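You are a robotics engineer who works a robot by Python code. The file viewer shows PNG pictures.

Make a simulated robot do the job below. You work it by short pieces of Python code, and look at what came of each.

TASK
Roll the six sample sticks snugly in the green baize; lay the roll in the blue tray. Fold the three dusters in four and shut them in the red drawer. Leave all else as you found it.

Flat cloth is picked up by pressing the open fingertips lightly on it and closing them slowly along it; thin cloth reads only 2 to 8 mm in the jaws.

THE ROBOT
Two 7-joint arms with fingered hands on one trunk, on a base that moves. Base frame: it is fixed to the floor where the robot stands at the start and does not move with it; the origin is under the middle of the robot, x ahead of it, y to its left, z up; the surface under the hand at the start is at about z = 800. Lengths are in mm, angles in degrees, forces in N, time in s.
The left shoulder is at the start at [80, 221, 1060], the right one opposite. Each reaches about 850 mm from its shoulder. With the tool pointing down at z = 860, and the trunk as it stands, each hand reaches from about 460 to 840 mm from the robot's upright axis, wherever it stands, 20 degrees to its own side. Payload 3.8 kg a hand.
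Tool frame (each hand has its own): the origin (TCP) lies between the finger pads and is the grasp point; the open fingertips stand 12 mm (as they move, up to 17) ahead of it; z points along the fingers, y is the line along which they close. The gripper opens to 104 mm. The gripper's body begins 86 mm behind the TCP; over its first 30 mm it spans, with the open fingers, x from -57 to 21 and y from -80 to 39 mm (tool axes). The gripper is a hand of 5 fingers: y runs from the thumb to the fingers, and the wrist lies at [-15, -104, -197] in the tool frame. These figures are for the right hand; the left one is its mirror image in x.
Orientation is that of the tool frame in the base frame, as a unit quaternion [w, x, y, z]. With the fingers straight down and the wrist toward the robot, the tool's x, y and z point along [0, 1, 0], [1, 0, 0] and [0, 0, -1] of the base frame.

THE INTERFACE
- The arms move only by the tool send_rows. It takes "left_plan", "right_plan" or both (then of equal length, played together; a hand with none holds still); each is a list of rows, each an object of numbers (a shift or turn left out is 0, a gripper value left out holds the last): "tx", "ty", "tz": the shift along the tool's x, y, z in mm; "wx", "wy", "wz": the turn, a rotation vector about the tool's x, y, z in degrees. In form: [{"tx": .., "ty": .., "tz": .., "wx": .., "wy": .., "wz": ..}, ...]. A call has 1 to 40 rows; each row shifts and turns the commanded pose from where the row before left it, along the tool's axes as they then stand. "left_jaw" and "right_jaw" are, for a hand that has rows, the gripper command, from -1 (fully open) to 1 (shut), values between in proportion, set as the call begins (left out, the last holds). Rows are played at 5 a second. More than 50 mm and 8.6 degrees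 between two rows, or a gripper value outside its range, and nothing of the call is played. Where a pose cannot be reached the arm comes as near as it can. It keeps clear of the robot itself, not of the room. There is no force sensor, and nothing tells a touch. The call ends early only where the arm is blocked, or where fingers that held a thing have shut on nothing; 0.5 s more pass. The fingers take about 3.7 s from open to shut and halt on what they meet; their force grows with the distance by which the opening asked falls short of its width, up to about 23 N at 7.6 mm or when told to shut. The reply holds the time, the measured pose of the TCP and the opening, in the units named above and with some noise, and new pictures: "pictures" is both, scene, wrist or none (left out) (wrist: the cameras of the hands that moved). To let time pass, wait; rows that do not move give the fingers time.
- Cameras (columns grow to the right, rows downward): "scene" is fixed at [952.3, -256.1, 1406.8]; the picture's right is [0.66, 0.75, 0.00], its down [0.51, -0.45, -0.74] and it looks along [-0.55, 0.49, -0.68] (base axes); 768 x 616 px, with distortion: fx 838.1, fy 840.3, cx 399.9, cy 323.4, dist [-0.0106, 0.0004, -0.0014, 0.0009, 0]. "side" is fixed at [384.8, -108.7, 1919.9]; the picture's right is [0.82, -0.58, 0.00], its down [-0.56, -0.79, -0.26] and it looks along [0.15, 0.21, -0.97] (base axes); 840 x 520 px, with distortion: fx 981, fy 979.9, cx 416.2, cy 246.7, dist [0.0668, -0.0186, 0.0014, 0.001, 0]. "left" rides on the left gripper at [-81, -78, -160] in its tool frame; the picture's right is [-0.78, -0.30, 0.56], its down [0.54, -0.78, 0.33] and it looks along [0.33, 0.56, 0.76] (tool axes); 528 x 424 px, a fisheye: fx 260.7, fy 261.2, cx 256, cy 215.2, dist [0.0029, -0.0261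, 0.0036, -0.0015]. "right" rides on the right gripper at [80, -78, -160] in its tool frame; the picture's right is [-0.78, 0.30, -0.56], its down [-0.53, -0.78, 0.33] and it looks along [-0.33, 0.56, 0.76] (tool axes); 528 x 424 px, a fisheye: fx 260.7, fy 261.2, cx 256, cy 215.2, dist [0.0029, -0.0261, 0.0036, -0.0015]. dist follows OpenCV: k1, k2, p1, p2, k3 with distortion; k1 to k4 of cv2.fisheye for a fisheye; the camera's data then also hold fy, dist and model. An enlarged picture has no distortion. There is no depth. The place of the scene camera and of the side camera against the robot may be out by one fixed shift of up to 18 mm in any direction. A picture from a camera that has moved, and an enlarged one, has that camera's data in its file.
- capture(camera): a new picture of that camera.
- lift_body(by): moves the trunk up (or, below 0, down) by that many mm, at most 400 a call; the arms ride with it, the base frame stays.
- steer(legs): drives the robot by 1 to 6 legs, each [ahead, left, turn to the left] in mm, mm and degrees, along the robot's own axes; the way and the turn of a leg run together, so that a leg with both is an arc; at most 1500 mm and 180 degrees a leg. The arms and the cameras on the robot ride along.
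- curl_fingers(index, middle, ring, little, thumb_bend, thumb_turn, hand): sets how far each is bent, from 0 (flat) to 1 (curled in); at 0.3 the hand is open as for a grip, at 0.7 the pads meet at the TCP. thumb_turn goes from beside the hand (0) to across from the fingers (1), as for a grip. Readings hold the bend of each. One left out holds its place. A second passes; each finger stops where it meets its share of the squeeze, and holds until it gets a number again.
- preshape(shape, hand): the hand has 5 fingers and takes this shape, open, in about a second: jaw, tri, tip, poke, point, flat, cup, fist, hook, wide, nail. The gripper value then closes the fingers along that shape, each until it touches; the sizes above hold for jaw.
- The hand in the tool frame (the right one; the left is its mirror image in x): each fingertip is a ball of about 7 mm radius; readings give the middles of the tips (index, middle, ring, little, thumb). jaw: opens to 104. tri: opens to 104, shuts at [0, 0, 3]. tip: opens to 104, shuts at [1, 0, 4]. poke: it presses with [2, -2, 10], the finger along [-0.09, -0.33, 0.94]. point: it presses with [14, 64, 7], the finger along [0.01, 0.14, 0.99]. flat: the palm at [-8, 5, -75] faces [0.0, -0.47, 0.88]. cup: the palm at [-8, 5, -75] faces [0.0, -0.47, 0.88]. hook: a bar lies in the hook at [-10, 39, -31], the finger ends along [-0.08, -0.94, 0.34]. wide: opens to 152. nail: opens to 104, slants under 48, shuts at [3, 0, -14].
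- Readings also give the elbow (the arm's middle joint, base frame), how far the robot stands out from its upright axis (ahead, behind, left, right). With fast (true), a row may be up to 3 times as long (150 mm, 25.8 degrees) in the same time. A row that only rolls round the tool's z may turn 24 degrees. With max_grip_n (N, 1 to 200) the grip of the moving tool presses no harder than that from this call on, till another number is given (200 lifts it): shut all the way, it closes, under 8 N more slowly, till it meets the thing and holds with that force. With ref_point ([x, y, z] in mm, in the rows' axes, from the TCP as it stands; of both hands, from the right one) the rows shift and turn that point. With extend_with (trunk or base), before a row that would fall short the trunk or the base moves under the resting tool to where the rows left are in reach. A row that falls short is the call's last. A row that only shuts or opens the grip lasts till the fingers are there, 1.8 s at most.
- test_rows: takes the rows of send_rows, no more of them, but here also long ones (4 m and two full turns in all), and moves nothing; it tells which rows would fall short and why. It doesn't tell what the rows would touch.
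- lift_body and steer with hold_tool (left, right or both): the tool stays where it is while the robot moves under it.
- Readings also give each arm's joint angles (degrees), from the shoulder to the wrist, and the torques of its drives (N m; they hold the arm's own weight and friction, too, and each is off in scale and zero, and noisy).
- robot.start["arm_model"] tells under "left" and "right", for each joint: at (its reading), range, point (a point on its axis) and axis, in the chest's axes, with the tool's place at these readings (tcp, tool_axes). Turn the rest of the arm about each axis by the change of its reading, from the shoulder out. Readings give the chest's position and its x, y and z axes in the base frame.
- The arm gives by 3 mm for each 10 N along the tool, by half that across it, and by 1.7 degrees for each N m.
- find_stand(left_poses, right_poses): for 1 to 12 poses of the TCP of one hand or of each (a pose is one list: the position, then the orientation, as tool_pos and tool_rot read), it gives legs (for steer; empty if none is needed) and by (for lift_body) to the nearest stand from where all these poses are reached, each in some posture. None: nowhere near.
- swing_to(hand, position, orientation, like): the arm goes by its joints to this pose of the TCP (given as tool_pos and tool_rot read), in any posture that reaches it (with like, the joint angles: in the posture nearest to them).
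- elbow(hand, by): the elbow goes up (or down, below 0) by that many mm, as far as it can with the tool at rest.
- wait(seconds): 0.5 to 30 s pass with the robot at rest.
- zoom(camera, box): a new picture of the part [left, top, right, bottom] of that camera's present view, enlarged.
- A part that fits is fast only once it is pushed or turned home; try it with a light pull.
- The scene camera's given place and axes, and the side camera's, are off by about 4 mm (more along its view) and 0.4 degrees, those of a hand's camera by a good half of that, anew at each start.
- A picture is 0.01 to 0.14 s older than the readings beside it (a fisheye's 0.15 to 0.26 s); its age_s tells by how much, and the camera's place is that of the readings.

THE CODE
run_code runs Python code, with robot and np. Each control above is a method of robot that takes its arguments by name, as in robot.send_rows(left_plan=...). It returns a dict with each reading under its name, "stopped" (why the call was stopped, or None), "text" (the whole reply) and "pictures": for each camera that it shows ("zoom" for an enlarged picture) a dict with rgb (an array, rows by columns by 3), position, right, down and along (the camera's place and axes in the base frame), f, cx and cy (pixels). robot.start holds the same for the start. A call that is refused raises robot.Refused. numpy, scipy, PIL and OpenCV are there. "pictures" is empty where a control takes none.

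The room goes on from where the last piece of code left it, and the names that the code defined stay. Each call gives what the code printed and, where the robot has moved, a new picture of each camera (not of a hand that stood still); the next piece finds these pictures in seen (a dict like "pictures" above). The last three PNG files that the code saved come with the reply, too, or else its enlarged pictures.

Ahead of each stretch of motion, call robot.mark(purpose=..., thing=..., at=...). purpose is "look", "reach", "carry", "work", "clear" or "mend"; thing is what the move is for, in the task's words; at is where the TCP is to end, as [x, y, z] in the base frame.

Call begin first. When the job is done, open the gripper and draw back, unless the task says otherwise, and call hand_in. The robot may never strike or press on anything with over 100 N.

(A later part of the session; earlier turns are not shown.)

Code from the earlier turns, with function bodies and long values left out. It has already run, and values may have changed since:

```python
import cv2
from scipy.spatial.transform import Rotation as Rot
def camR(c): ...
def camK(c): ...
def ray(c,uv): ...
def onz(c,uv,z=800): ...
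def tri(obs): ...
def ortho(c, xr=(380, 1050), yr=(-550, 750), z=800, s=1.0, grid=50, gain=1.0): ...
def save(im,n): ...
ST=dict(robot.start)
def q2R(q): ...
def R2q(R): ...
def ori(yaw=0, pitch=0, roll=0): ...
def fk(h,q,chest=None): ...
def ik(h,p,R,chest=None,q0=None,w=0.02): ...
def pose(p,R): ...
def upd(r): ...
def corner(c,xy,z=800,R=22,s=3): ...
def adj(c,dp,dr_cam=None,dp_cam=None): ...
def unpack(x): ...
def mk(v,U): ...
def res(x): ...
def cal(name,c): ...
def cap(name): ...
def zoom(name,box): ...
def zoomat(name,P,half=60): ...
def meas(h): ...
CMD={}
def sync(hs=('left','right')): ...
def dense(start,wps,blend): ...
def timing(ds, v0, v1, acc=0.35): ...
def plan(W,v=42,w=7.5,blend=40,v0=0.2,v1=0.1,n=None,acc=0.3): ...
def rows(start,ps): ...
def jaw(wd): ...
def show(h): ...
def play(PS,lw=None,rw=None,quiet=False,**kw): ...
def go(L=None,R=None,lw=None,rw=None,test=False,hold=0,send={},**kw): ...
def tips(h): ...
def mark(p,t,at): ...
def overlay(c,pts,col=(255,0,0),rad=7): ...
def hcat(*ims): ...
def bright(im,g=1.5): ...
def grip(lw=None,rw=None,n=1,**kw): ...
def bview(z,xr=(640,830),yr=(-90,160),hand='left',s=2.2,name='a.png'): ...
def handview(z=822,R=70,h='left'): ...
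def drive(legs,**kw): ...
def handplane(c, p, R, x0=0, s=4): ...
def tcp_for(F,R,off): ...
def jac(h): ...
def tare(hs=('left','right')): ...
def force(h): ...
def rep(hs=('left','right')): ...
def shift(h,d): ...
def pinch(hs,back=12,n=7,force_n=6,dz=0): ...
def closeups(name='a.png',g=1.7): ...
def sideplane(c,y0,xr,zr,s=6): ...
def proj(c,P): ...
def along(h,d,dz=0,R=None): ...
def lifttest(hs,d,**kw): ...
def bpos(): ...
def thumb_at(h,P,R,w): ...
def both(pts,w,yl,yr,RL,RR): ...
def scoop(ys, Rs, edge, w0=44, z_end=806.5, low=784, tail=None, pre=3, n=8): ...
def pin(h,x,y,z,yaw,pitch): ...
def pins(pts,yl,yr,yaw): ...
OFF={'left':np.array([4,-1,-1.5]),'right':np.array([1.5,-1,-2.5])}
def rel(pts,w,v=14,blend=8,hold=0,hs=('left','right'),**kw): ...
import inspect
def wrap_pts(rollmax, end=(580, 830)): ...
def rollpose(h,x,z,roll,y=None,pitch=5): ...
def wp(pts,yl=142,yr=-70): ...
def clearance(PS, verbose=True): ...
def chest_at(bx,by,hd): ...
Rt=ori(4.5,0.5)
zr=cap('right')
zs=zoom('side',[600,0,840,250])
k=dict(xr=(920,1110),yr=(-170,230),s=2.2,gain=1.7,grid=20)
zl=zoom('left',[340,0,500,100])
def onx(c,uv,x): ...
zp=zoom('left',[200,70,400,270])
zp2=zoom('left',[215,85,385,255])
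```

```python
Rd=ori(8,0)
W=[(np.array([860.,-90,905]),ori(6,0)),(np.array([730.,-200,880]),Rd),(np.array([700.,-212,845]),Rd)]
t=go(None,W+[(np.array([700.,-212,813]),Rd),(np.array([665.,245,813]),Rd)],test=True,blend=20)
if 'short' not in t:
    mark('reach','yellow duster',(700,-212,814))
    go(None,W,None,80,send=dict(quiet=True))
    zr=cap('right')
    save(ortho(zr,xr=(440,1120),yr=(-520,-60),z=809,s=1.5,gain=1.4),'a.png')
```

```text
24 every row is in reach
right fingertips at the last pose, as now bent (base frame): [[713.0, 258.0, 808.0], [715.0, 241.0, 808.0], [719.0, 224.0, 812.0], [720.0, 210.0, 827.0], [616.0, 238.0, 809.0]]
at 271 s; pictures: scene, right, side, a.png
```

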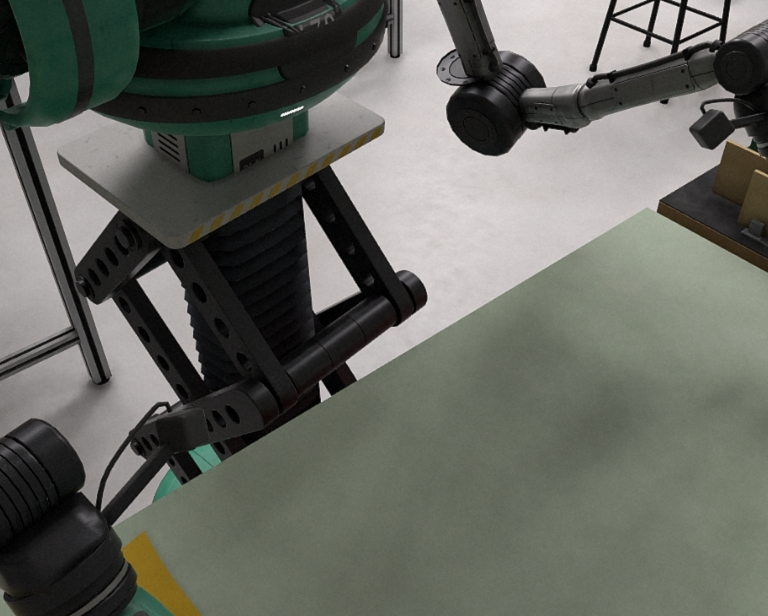

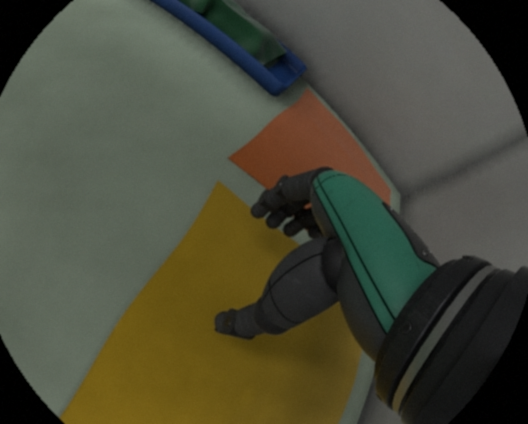

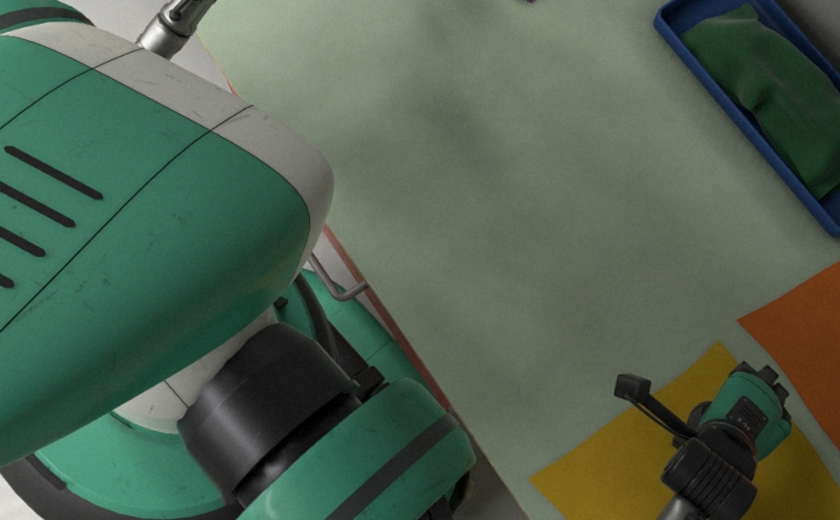

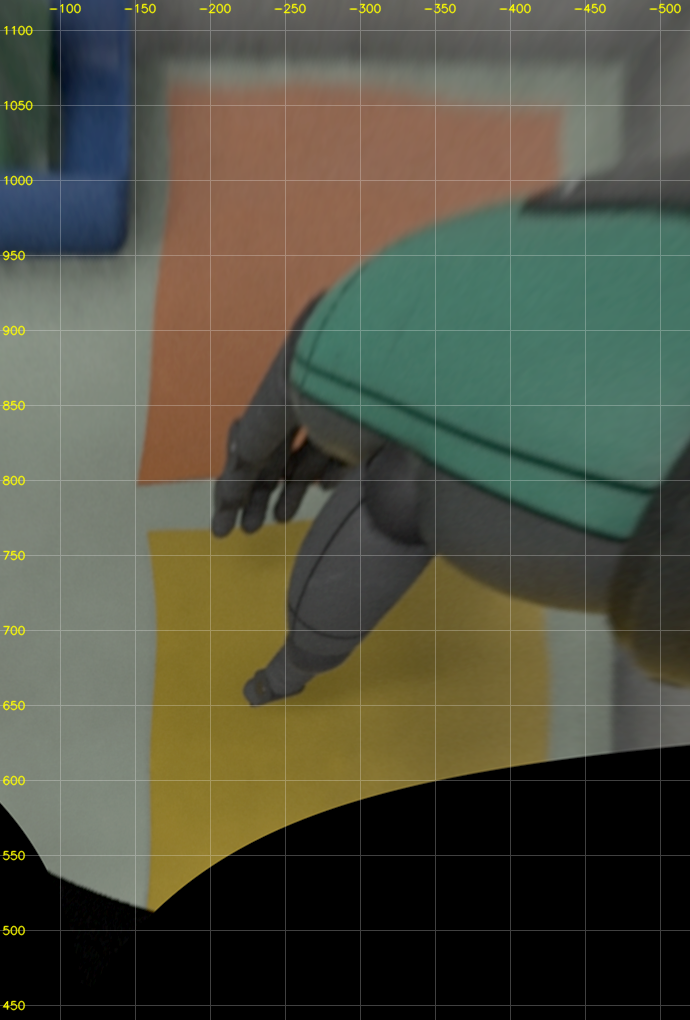

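```python
tare(('right',))
Rd=ori(8,-0.7)
go(None,[(np.array([690.,-205,813.3]),Rd)],None,80,v=16,send=dict(quiet=True)); rep(('right',))
mark('carry','yellow duster (slide to the front edge)',(682,235,813))
go(None,[(np.array([690.,-60,813.3]),Rd),(np.array([684.,235,813.3]),Rd)],None,80,v=26,acc=0.15,send=dict(quiet=True)); rep(('right',))
k=dict(xr=(430,820),yr=(-40,380),z=809,s=1.8,gain=1.4)
save(hcat(ortho(cap('side'),**k),ortho(cap('scene'),**k)),'a.png')
```

```text
right z 815.1 cmd 813.3 F (array([ 1.2, -0.7,  2.4]), 3.4) w 80.9 tips [ 46.5   4.1  47.4   4.3  47.7  -0.1 -47.4   2.4]
right z 815.3 cmd 813.3 F (array([ 7.4, -0.8, -5.8]), -0.3) w 80.9 tips [ 46.5   4.1  47.4   4.3  47.7  -0.1 -47.4   2.4]
at 277 s; pictures: scene, right, side, a.png
```

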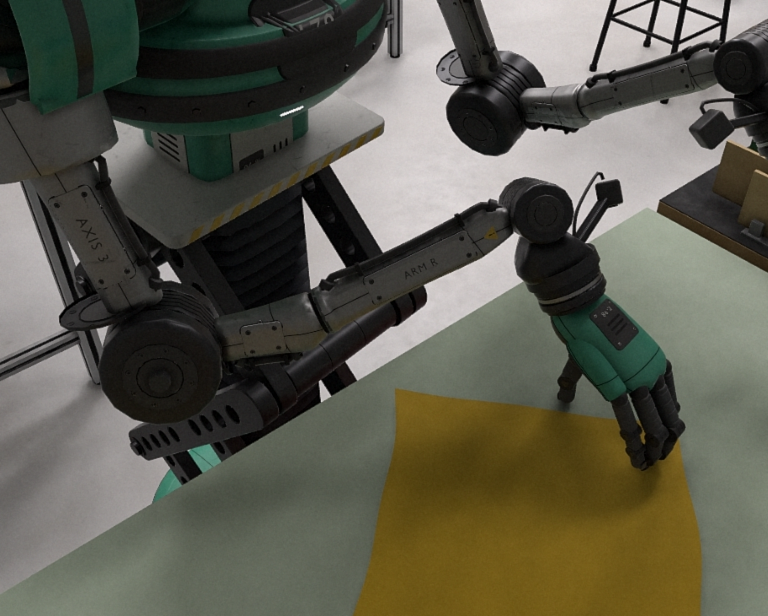

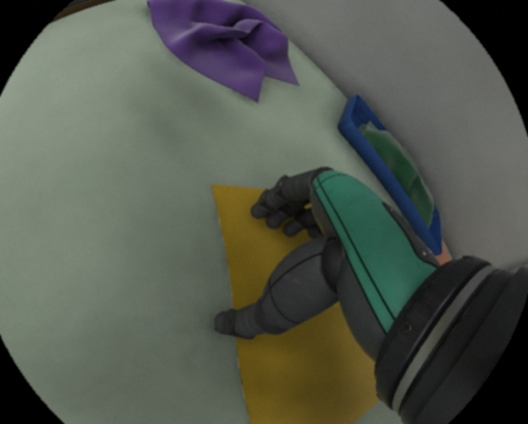

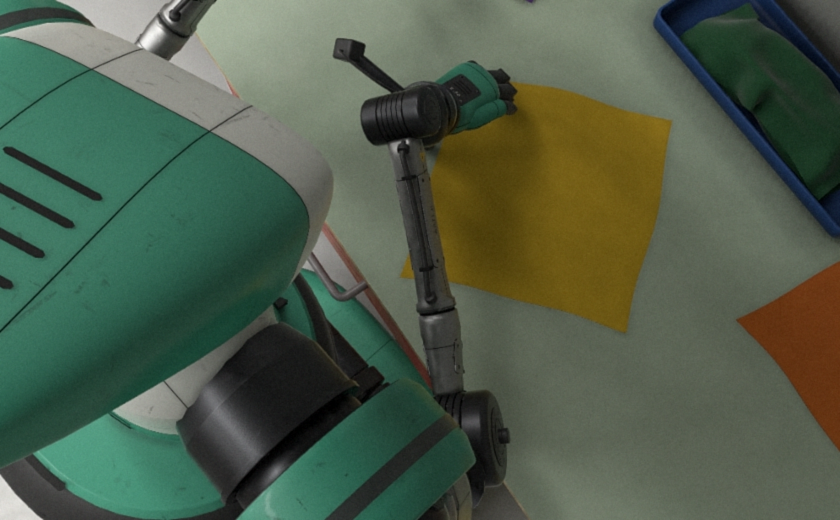

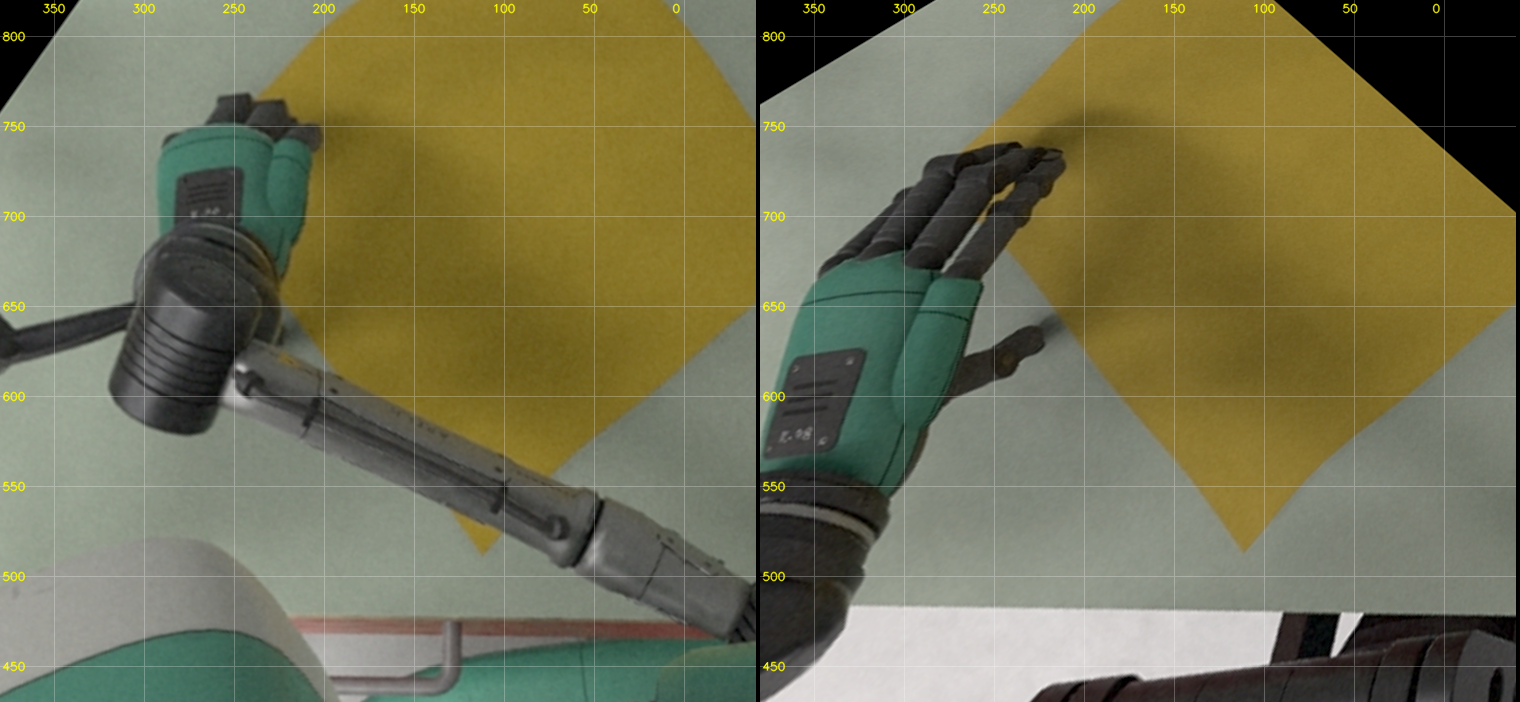

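```python
def colmask(rgb,name):
    hsv=cv2.cvtColor(np.ascontiguousarray(rgb),cv2.COLOR_RGB2HSV); H,S,V=[hsv[...,i].astype(int) for i in range(3)]
    m={'yellow':(H>=18)&(H<=30)&(S>150)&(V>30),'orange':(H>=4)&(H<=16)&(S>135)&(V>35),'purple':(H>=122)&(H<=152)&(S>65)&(V>22)}[name]
    return cv2.morphologyEx(m.astype(np.uint8),cv2.MORPH_OPEN,np.ones((3,3),np.uint8))
def outline(name,cams=('side','scene'),z=809,xr=(400,1100),yr=(-480,560),show_=None,s=2):
    M=None; ims=[]
    for cn in cams:
        c=cap(cn) if isinstance(cn,str) else cn
        m=dict(c); m['rgb']=np.repeat(colmask(c['rgb'],name)[...,None]*255,3,2)
        o=ortho(m,xr=xr,yr=yr,z=z,s=s,grid=0)[...,0]>127; M=o if M is None else M|o
    cs,_=cv2.findContours(M.astype(np.uint8),cv2.RETR_EXTERNAL,cv2.CHAIN_APPROX_NONE)
    P=np.vstack([c_[:,0] for c_ in cs if cv2.contourArea(c_)>300]); W=np.c_[xr[1]-P[:,1]/s,yr[1]-P[:,0]/s].astype(np.float32)
    (cx,cy),(a,b),ang=cv2.minAreaRect(W); hull=cv2.convexHull(W); poly=cv2.approxPolyDP(hull,9,True)[:,0]
    print(name,'centre',round(cx),round(cy),'size',round(a),round(b),'angle',round(ang,1),'corners',poly.round().tolist())
    return W
Wy=outline('yellow',('side','scene','right'))
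# table edge
c=cap('scene'); print([onz(c,uv,807) for uv in[(0,594),(110,526),(330,396),(500,296),(648,208)]])
```

```text
yellow centre 708 99 size 279 279 angle 40.6 corners [[894.0, 83.0], [720.0, 292.0], [514.0, 112.0], [687.0, -90.0]]
[array([ 474.1, -272.1,  807. ]), array([ 473.3, -175.9,  807. ]), array([477.9,  57.6, 807. ]), array([483.3, 293.1, 807. ]), array([488.1, 559. , 807. ])]
at 277 s; pictures: none, as the robot has not moved
```

```python
def edge_x(y): return 476.8+0.0205*y
def dragpath(h,way,off,yaw0,z,pitch=0.5,nsub=4):
    # way: [(cx,cy,rot)] of the cloth's middle; off: hand offset in the cloth's frame (rot=0); yaw0: hand yaw at rot=0
    out=[]; way=np.array(way,float)
    pts=[way[0]]+[a+(b-a)*(i+1)/nsub for a,b in zip(way[:-1],way[1:]) for i in range(nsub)]
    for cx,cy,ro in pts:
        p=np.array([cx,cy,0])+Rot.from_euler('z',ro,degrees=True).apply([off[0],off[1],0])+[OFF[h][0],OFF[h][1],z]
        out.append((p,ori(yaw0+ro,pitch)))
    return out
D=dragpath('right',[(704,99,41.8),(672,150,0),(599,165,0)],(55,0),-3,811.3)
up=[(CMD['right'][0]+[3,-4,14],Rd),(D[0][0]+[0,0,16],D[0][1]),D[0]]
t=go(None,up+D[1:],test=True,blend=8)
if 'short' not in t:
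    mark('mend','yellow duster (turn it square)',D[0][0])
    go(None,up,None,80,v=26,blend=8,send=dict(quiet=True)); rep(('right',)); print(tips('right')[:,2])
    mark('carry','yellow duster (to the front edge)',D[-1][0])
    go(None,D[1:],None,80,v=18,w=4.5,blend=8,acc=0.2,send=dict(quiet=True)); rep(('right',)); print(tips('right')[:,2])
    Wy=outline('yellow',('side','scene'))
    k=dict(xr=(430,820),yr=(-40,380),z=809,s=1.8,gain=1.4)
    save(hcat(ortho(cap('side'),**k),ortho(cap('scene'),**k)),'a.png')
```

```text
15 every row is in reach
right fingertips at the last pose, as now bent (base frame): [[703.0, 167.0, 806.0], [702.0, 150.0, 806.0], [702.0, 133.0, 810.0], [703.0, 119.0, 825.0], [608.0, 166.0, 806.0]]
right z 814.4 cmd 811.3 F (array([1.3, 0.7, 0.7]), 2.0) w 80.3 tips [ 46.5   4.1  46.9   3.4  47.7  -0.1 -49.3   3.1]
[810.8 811.6 815.1 830.6 810.7]
right z 814.2 cmd 811.3 F (array([ 8.2, -0.5, -3.2]), 4.4) w 59.2 tips [ 38.2   4.4  38.5   2.8  32.9   0.3 -37.2   2.2]
[810.2 811.7 814.  827.  811.7]
yellow centre 627 126 size 271 262 angle 22.2 corners [[784.0, 95.0], [706.0, 286.0], [454.0, 195.0], [506.0, 102.0], [606.0, -24.0]]
at 283 s; pictures: scene, right, side, a.png
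```

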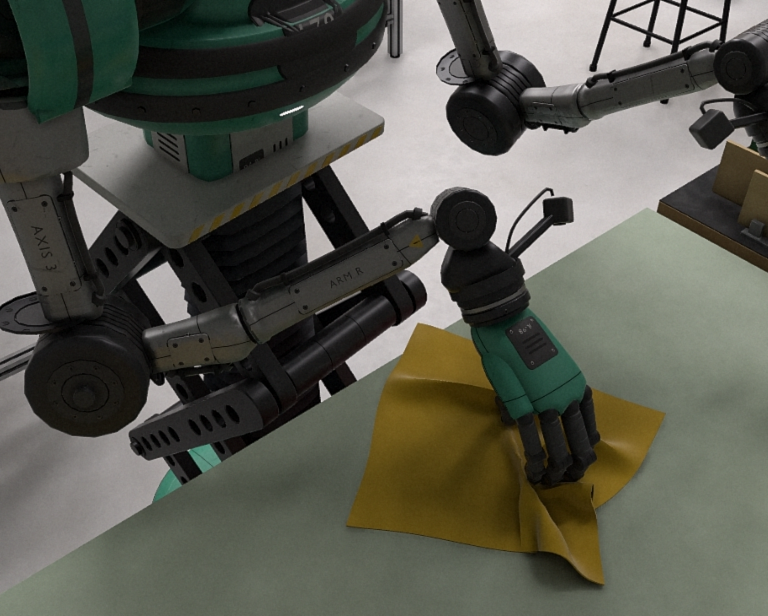

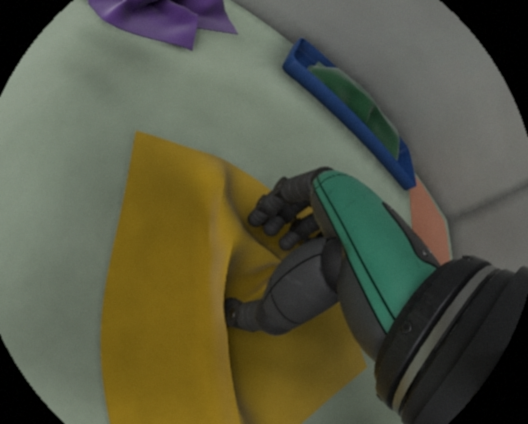

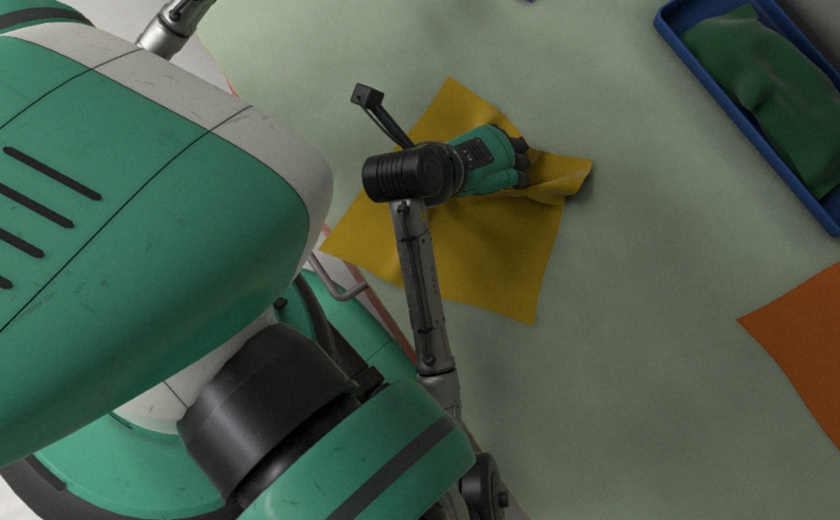

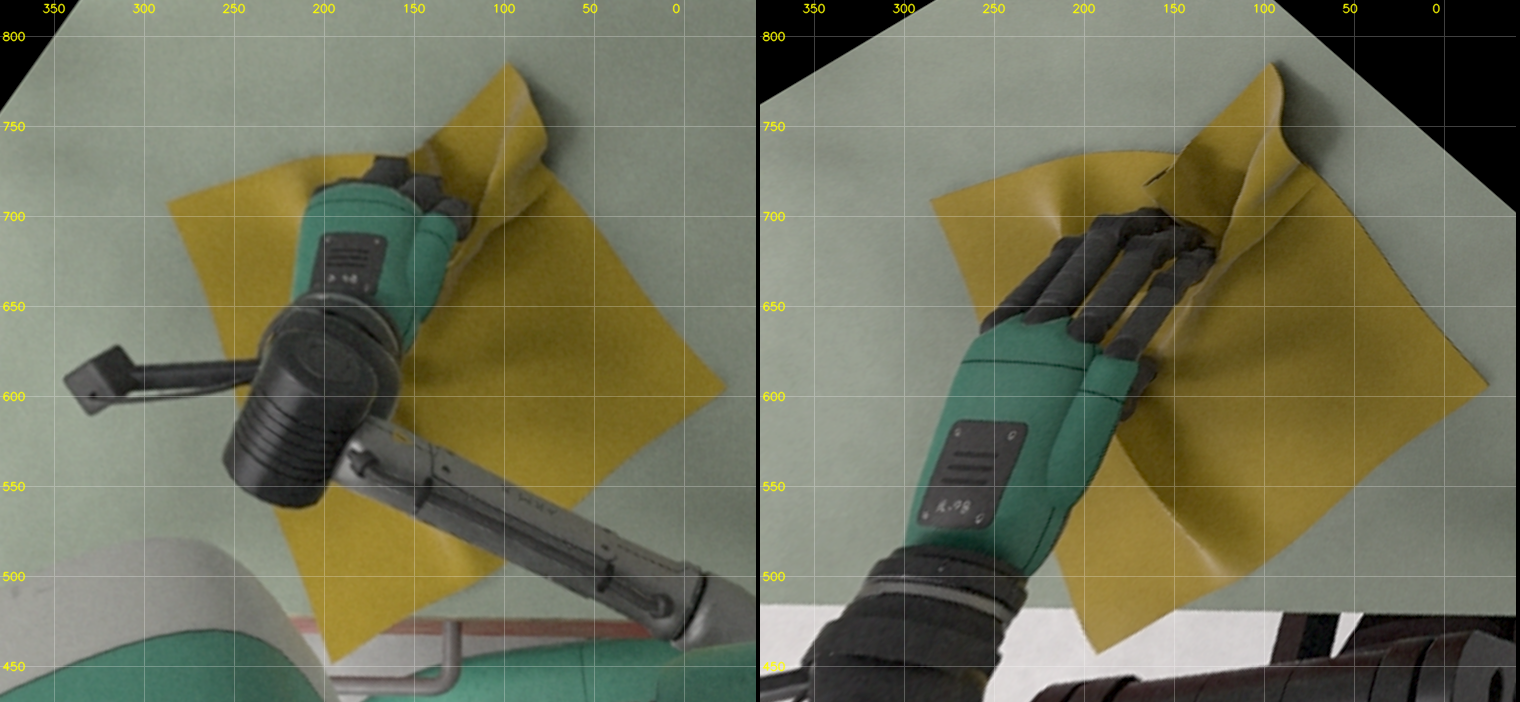

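```python
def legs_to(bx,by,hd):
    b=ST['robot x, y, heading']; dh=hd-b[2]; a=np.radians(b[2]+dh/2); d=np.array([bx-b[0],by-b[1]])
    k=1 if abs(dh)<1e-3 else np.radians(dh/2)/np.sin(np.radians(dh/2))
    return [[float(k*(d[0]*np.cos(a)+d[1]*np.sin(a))),float(k*(-d[0]*np.sin(a)+d[1]*np.cos(a))),float(dh)]]
def goto(bx,by,hd,**kw): return drive(legs_to(bx,by,hd),**kw)
c=cap('scene'); print('floor things',[onz(c,uv,0) for uv in[(100,382),(395,57),(665,100),(594,70),(0,375)]])
mark('clear','yellow duster',(780,120,875))
go(None,[(CMD['right'][0]+[0,0,28],CMD['right'][1]),(np.array([780.,110,872]),ori(25,5))],None,44,v=30,blend=15,send=dict(quiet=True))
mark('reach','yellow duster (near corners)',(580,10,872))
goto(70,65,0)
Wy=outline('yellow',('side','scene'))
k=dict(xr=(430,820),yr=(-80,340),z=809,s=1.8,gain=1.4)
save(hcat(ortho(cap('side'),**k),ortho(cap('scene'),**k)),'a.png')
```

```text
floor things [array([-525.8,  104.9,    0. ]), array([-1366.7,  1747.8,     0. ]), array([-480.2, 2243.7,    0. ]), array([-795.1, 2238.4,    0. ]), array([-701.1,  -62.4,    0. ])]
STOPPED stopped in row 4 (right hand): the held thing left the tool; the commanded pose is now the measured one
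base [73.3, 63.1, -0.2] chest [62.8, 63.1, 1206.2] [560.0, 370.0, 370.0, 360.0] [('left', array([571.6, 325. , 900.8])), ('right', array([480.4,  46.6, 848. ]))]
yellow centre 627 125 size 270 262 angle 22.1 corners [[785.0, 94.0], [704.0, 287.0], [454.0, 195.0], [501.0, 108.0], [608.0, -24.0]]
at 286 s; pictures: scene, right, left, side, a.png
```

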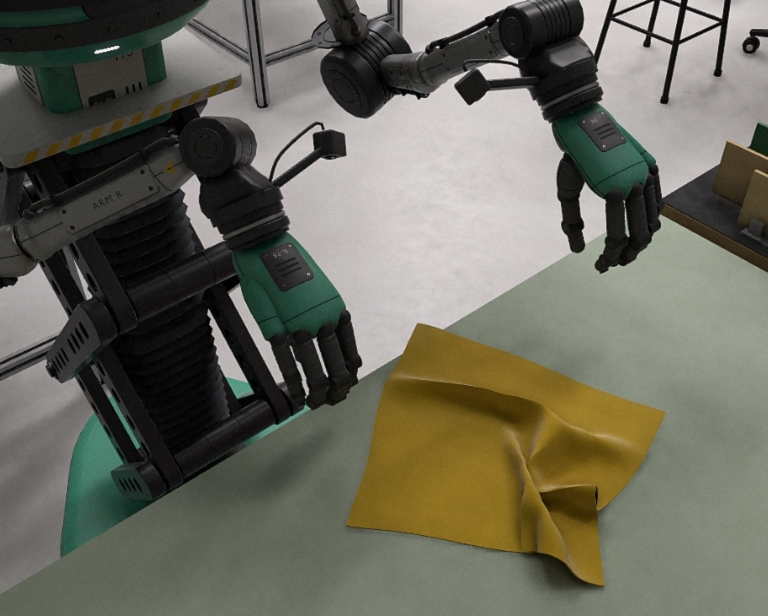

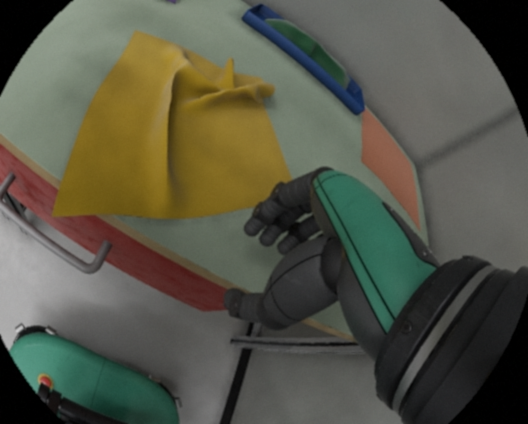

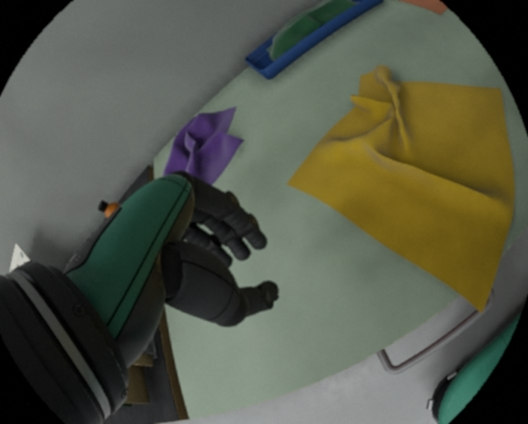

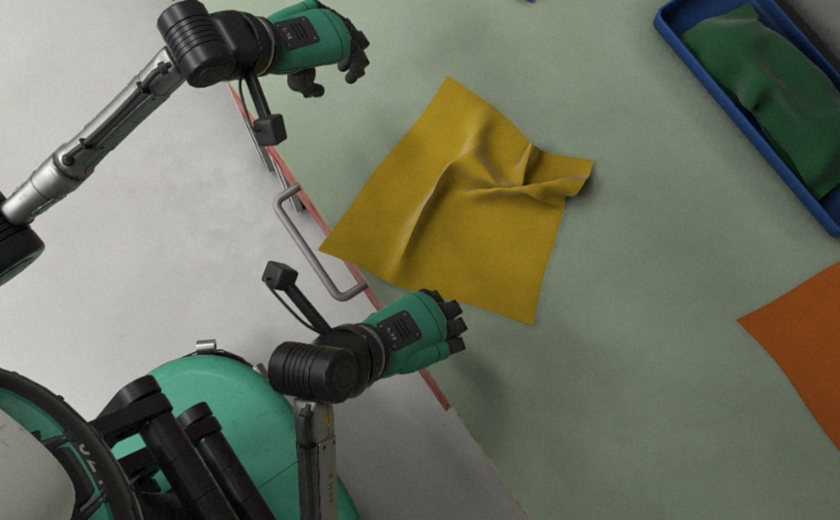

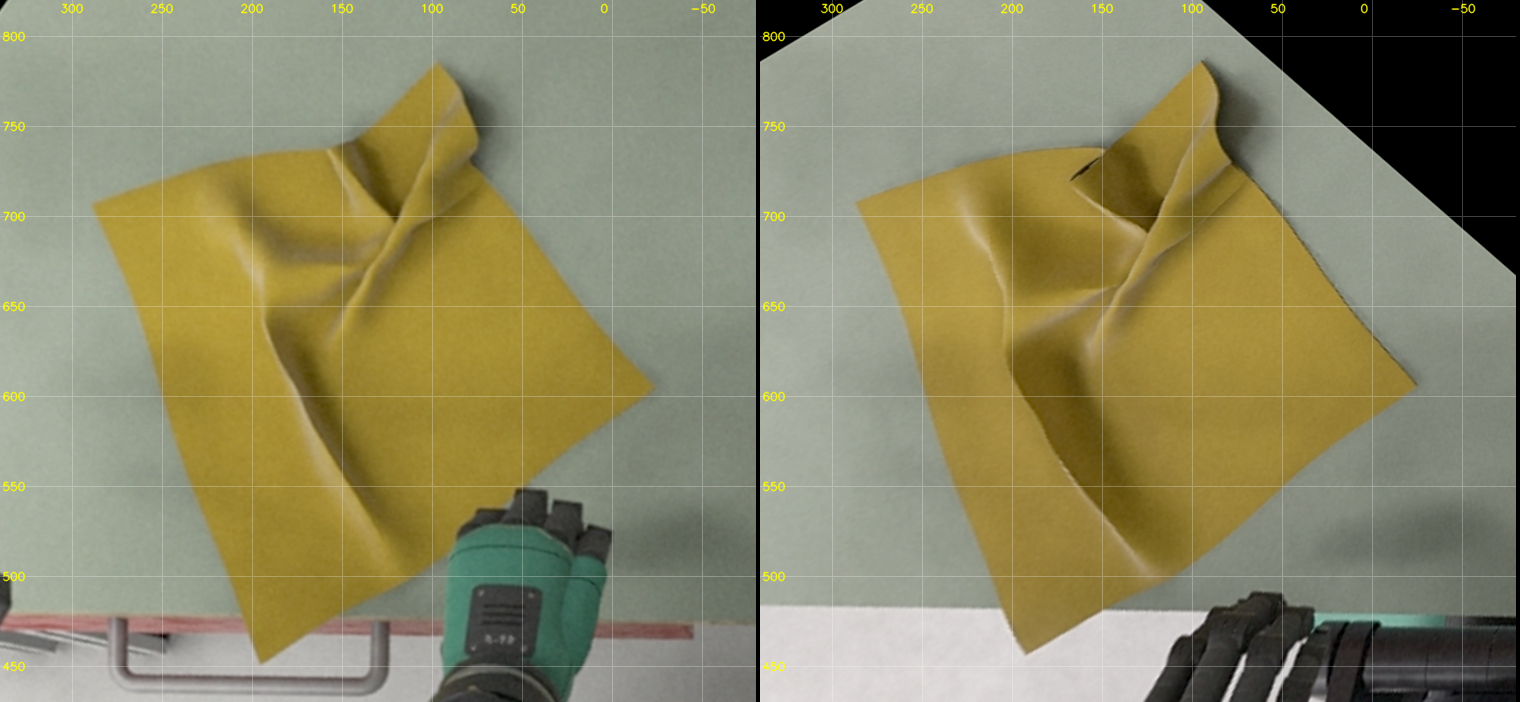

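```python
class Stop(Exception): pass
_play=play
def play(PS,lw=None,rw=None,quiet=False,allow=False,**kw):
    r=_play(PS,lw,rw,quiet,**kw)
    if r.get('stopped'):
        sync(tuple(PS))
        if not allow: raise Stop(r['stopped'])
    return r
def th(h,x,y,z,yaw,pitch=7,w=44): return thumb_at(h,(x,y,z),ori(yaw,pitch),w)
Q=dict(quiet=True)
La=[th('left',512,195,850,-5),th('left',506,178,826,-5),th('left',506,178,811,-5)]
Ra=[th('right',590,15,850,38),th('right',613,13,826,42),th('right',613,13,811,42)]
Lb=[th('left',505,177,811,-15),th('left',503,176,811,-25)]
Rb=[th('right',553,-17,811,28),th('right',487,-27,811,14)]
clearance(plan({'left':La+Lb,'right':Ra+Rb},blend=8))
t=go(La+Lb,Ra+Rb,test=True,blend=8)
if 'short' not in t:
    mark('reach','yellow duster (near corners)',Ra[-1][0])
    go(La,Ra,44,44,v=30,blend=10,send=Q); print(tips('left')[:,2],tips('right')[:,2],[(meas(h)[0]-CMD[h][0]) for h in CMD])
    mark('work','yellow duster (pull the corner to the edge)',Rb[-1][0])
    go(Lb,Rb,v=15,blend=30,acc=0.2,send=Q); print(tips('left')[4],tips('right')[4],ST['left_width'],ST['right_width'])
    k=dict(xr=(430,820),yr=(-100,320),z=809,s=1.8,gain=1.4)
    save(hcat(ortho(cap('side'),**k),ortho(cap('scene'),**k)),'a.png')
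```

```text
{'left': array([137., 149.,  72.,  76.,  46.,  -7.,   6.]), 'right': array([129., 141.,  70.,  75.,  45.,  -7.,   5.]), 'between': 92}
13 every row is in reach
left fingertips at the last pose, as now bent (base frame): [[549.0, 149.0, 814.0], [556.0, 165.0, 815.0], [563.0, 180.0, 818.0], [571.0, 193.0, 830.0], [516.0, 171.0, 810.0]]
right fingertips at the last pose, as now bent (base frame): [[544.0, -8.0, 813.0], [548.0, -24.0, 813.0], [552.0, -40.0, 816.0], [556.0, -54.0, 831.0], [489.0, -28.0, 807.0]]
[817.7 817.4 821.1 833.7 811.4] [819.2 818.7 821.4 835.2 812.8] [array([0.4, 0.1, 1.9]), array([1.1, 0.3, 3.9])]
[508.7 175.7 811.8] [491.3 -26.8 812.7] 44.1 43.5
at 292 s; pictures: scene, right, left, side, a.png
```

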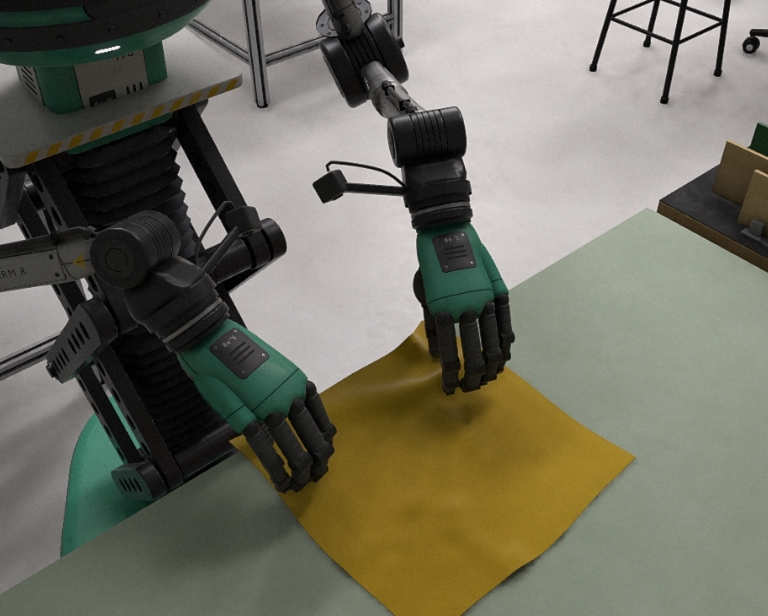

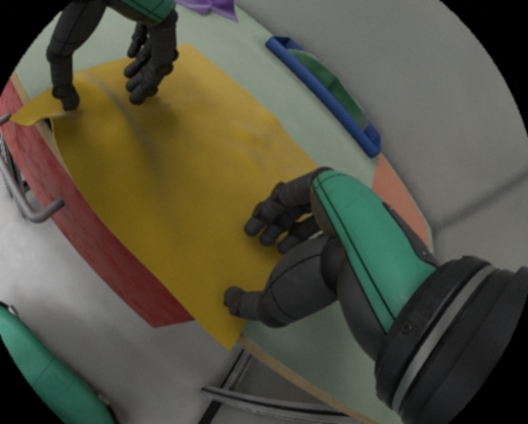

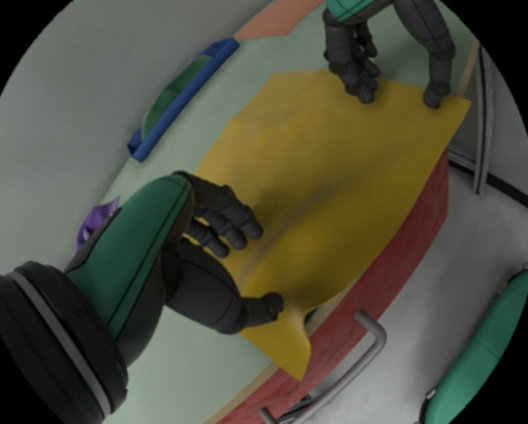

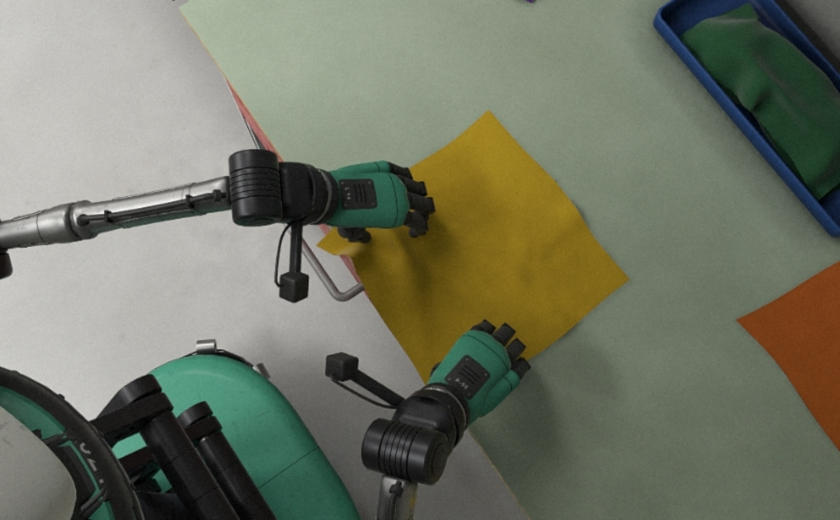

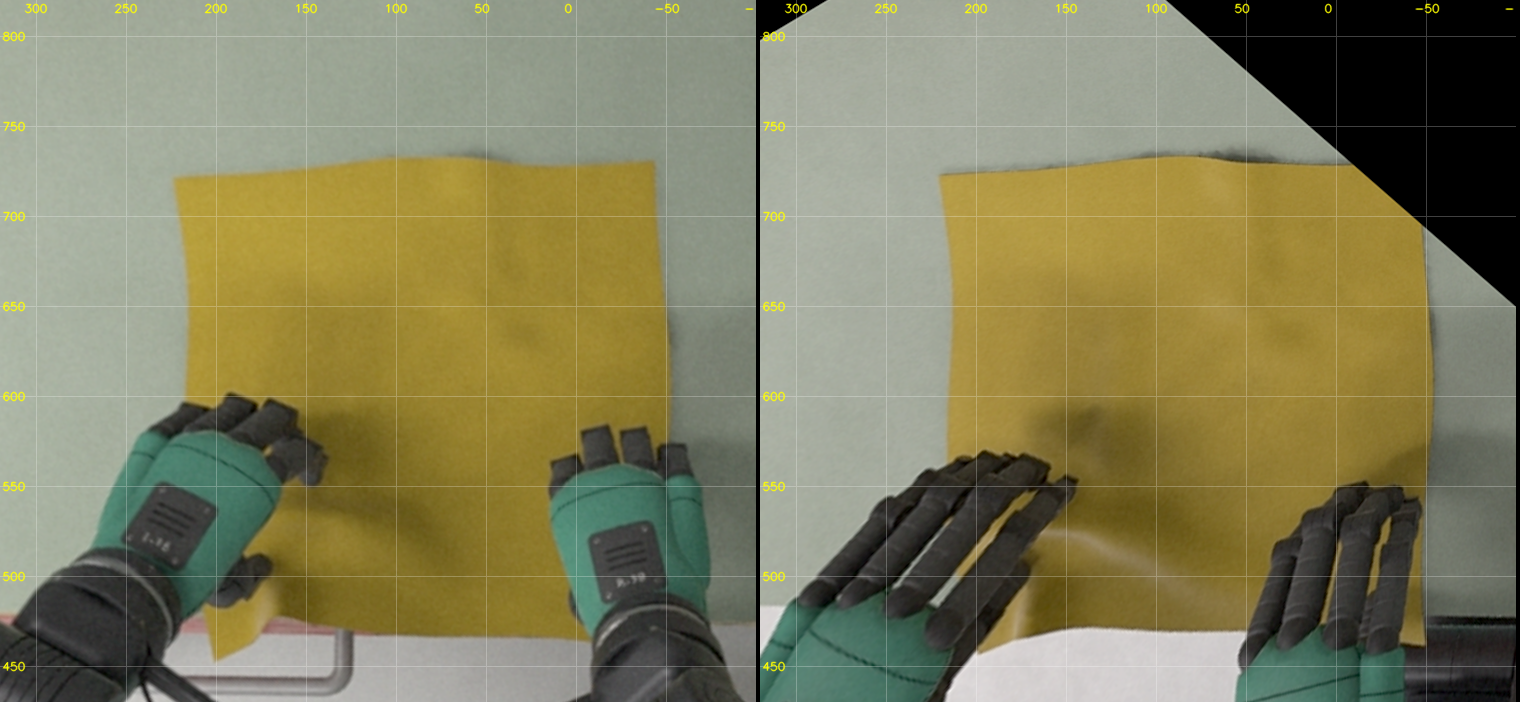

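```python
yl,yr=195,-33
La=[th('left',503,177,828,-24,10),th('left',462,190,835,-18,32),th('left',436,yl,812,-14,45),th('left',437,yl,790,-14,45)]
Ra=[th('right',487,-27,828,14,10),th('right',455,-31,835,14,32),th('right',433,yr,812,14,45),th('right',434,yr,790,14,45)]
clearance(plan({'left':La,'right':Ra},blend=10))
t=go(La,Ra,test=True,blend=10)
if 'short' not in t:
    mark('reach','yellow duster (near corners)',Ra[-1][0])
    go(La,Ra,v=26,blend=10,send=Q); print(tips('left')[[0,4]],tips('right')[[0,4]],ST['left_width'],ST['right_width'])
    k=dict(xr=(400,560),yr=(-100,270),z=808,s=2.4,gain=1.4,grid=20)
    save(hcat(ortho(zoomat('side',(480,80,808),190),**k),ortho(zoomat('scene',(480,80,808),150),**k)),'a.png'); closeups('b.png')
```

```text
{'left': array([153., 158.,  83.,  89.,  61.,   2.,  21.]), 'right': array([156., 166.,  87.,  89.,  60.,  11.,  20.]), 'between': 101}
9 every row is in reach
left fingertips at the last pose, as now bent (base frame): [[481.0, 178.0, 829.0], [485.0, 195.0, 829.0], [487.0, 212.0, 831.0], [484.0, 228.0, 842.0], [441.0, 194.0, 788.0]]
right fingertips at the last pose, as now bent (base frame): [[476.0, -17.0, 827.0], [480.0, -34.0, 827.0], [482.0, -50.0, 829.0], [477.0, -66.0, 840.0], [436.0, -33.0, 786.0]]
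[[481.5 179.  828.9]
 [441.3 195.5 786.3]] [[476.3 -17.2 828.1]
 [435.9 -33.5 787.2]] 43.2 43.5
at 294 s; pictures: scene, right, left, side, a.png, b.png
```

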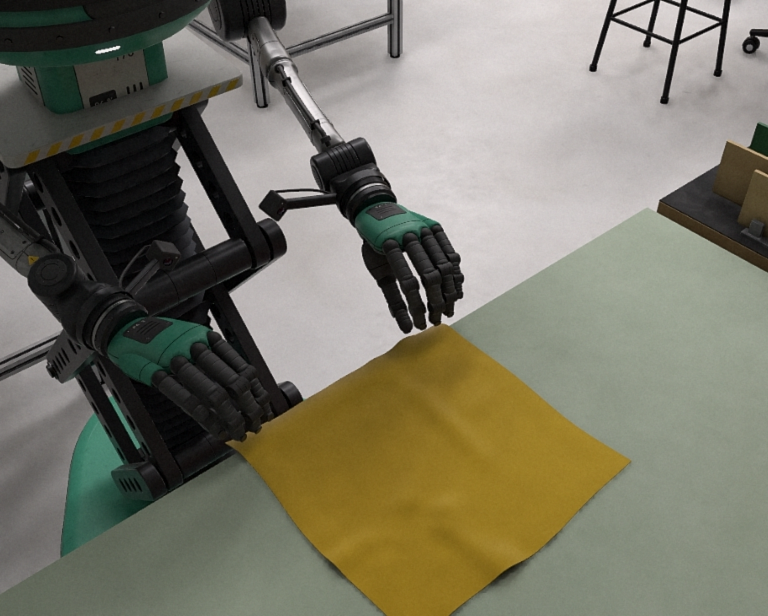

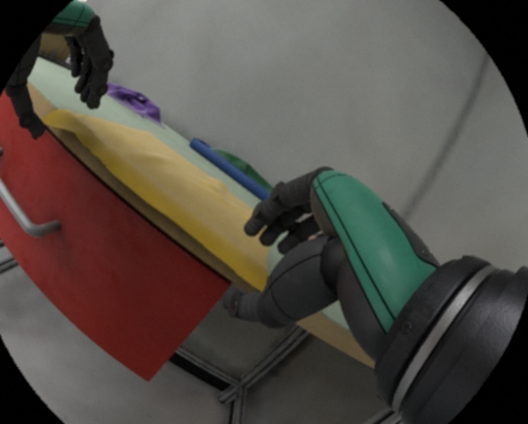

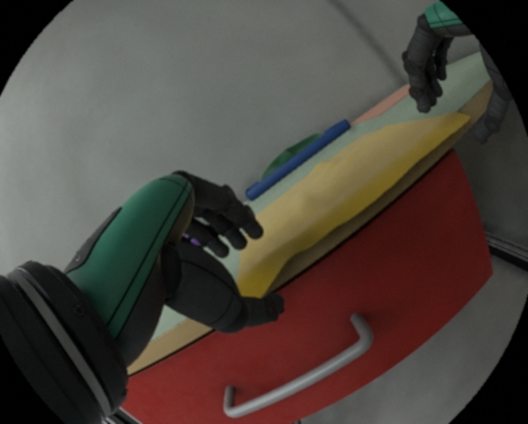

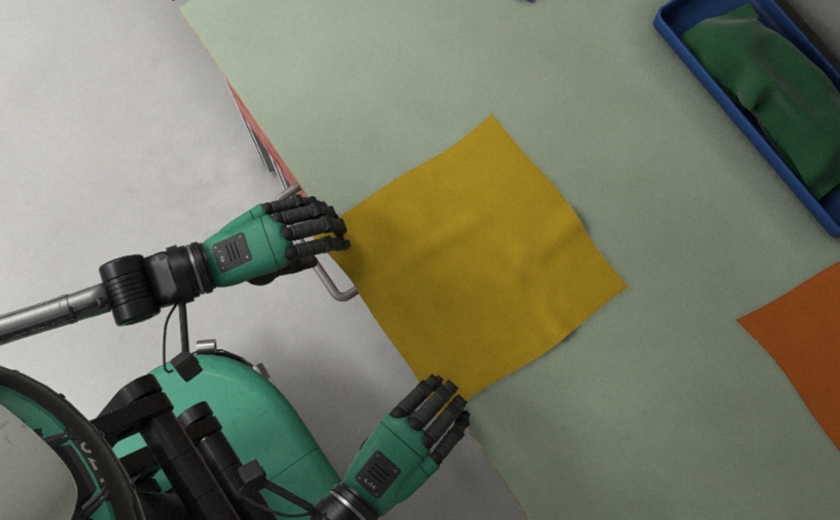

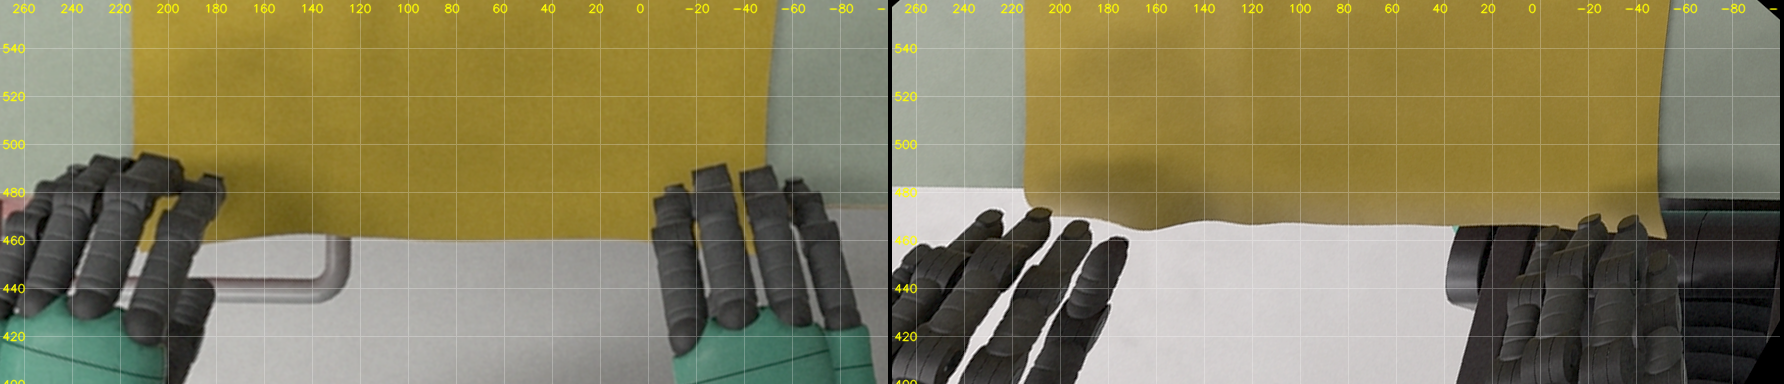

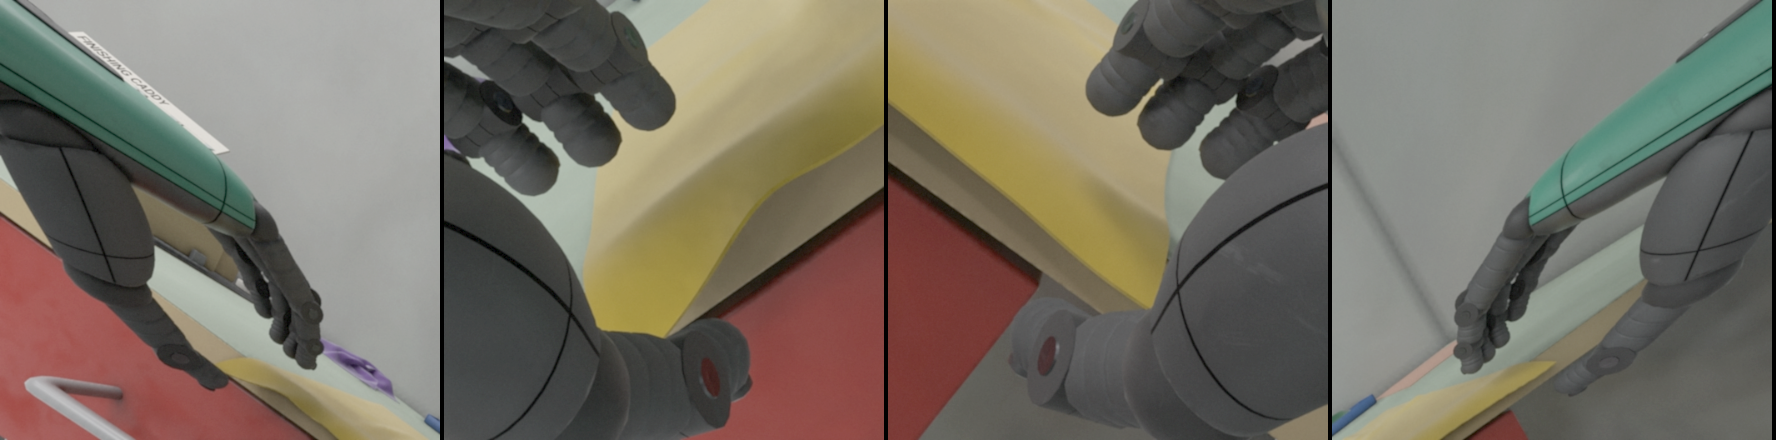

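```python
ys={'left':196,'right':-32}; Rs={'left':ori(-14,45),'right':ori(14,45)}
go([th('left',444,ys['left'],778,-14,45),th('left',458,ys['left'],776.5,-14,45)],[th('right',440,ys['right'],779,14,45),th('right',453,ys['right'],778,14,45)],v=12,blend=6,send=Q)
mark('work','yellow duster (grip the near corners)',(472,-32,812))
scoop(ys,Rs,{h:edge_x(ys[h]) for h in ys},low=781,pre=2); print(tips('left')[[0,1,4]],tips('right')[[0,1,4]],ST['left_width'],ST['right_width'])
closeups('b.png')
```

```text
[[485.6 188.2 813.7]
 [485.8 203.3 810.5]
 [476.1 195.2 805. ]] [[476.9 -23.7 811.9]
 [481.9 -39.3 810.9]
 [469.3 -30.7 802.5]] 0.0 0.0
at 299 s; pictures: scene, right, left, side, b.png
```

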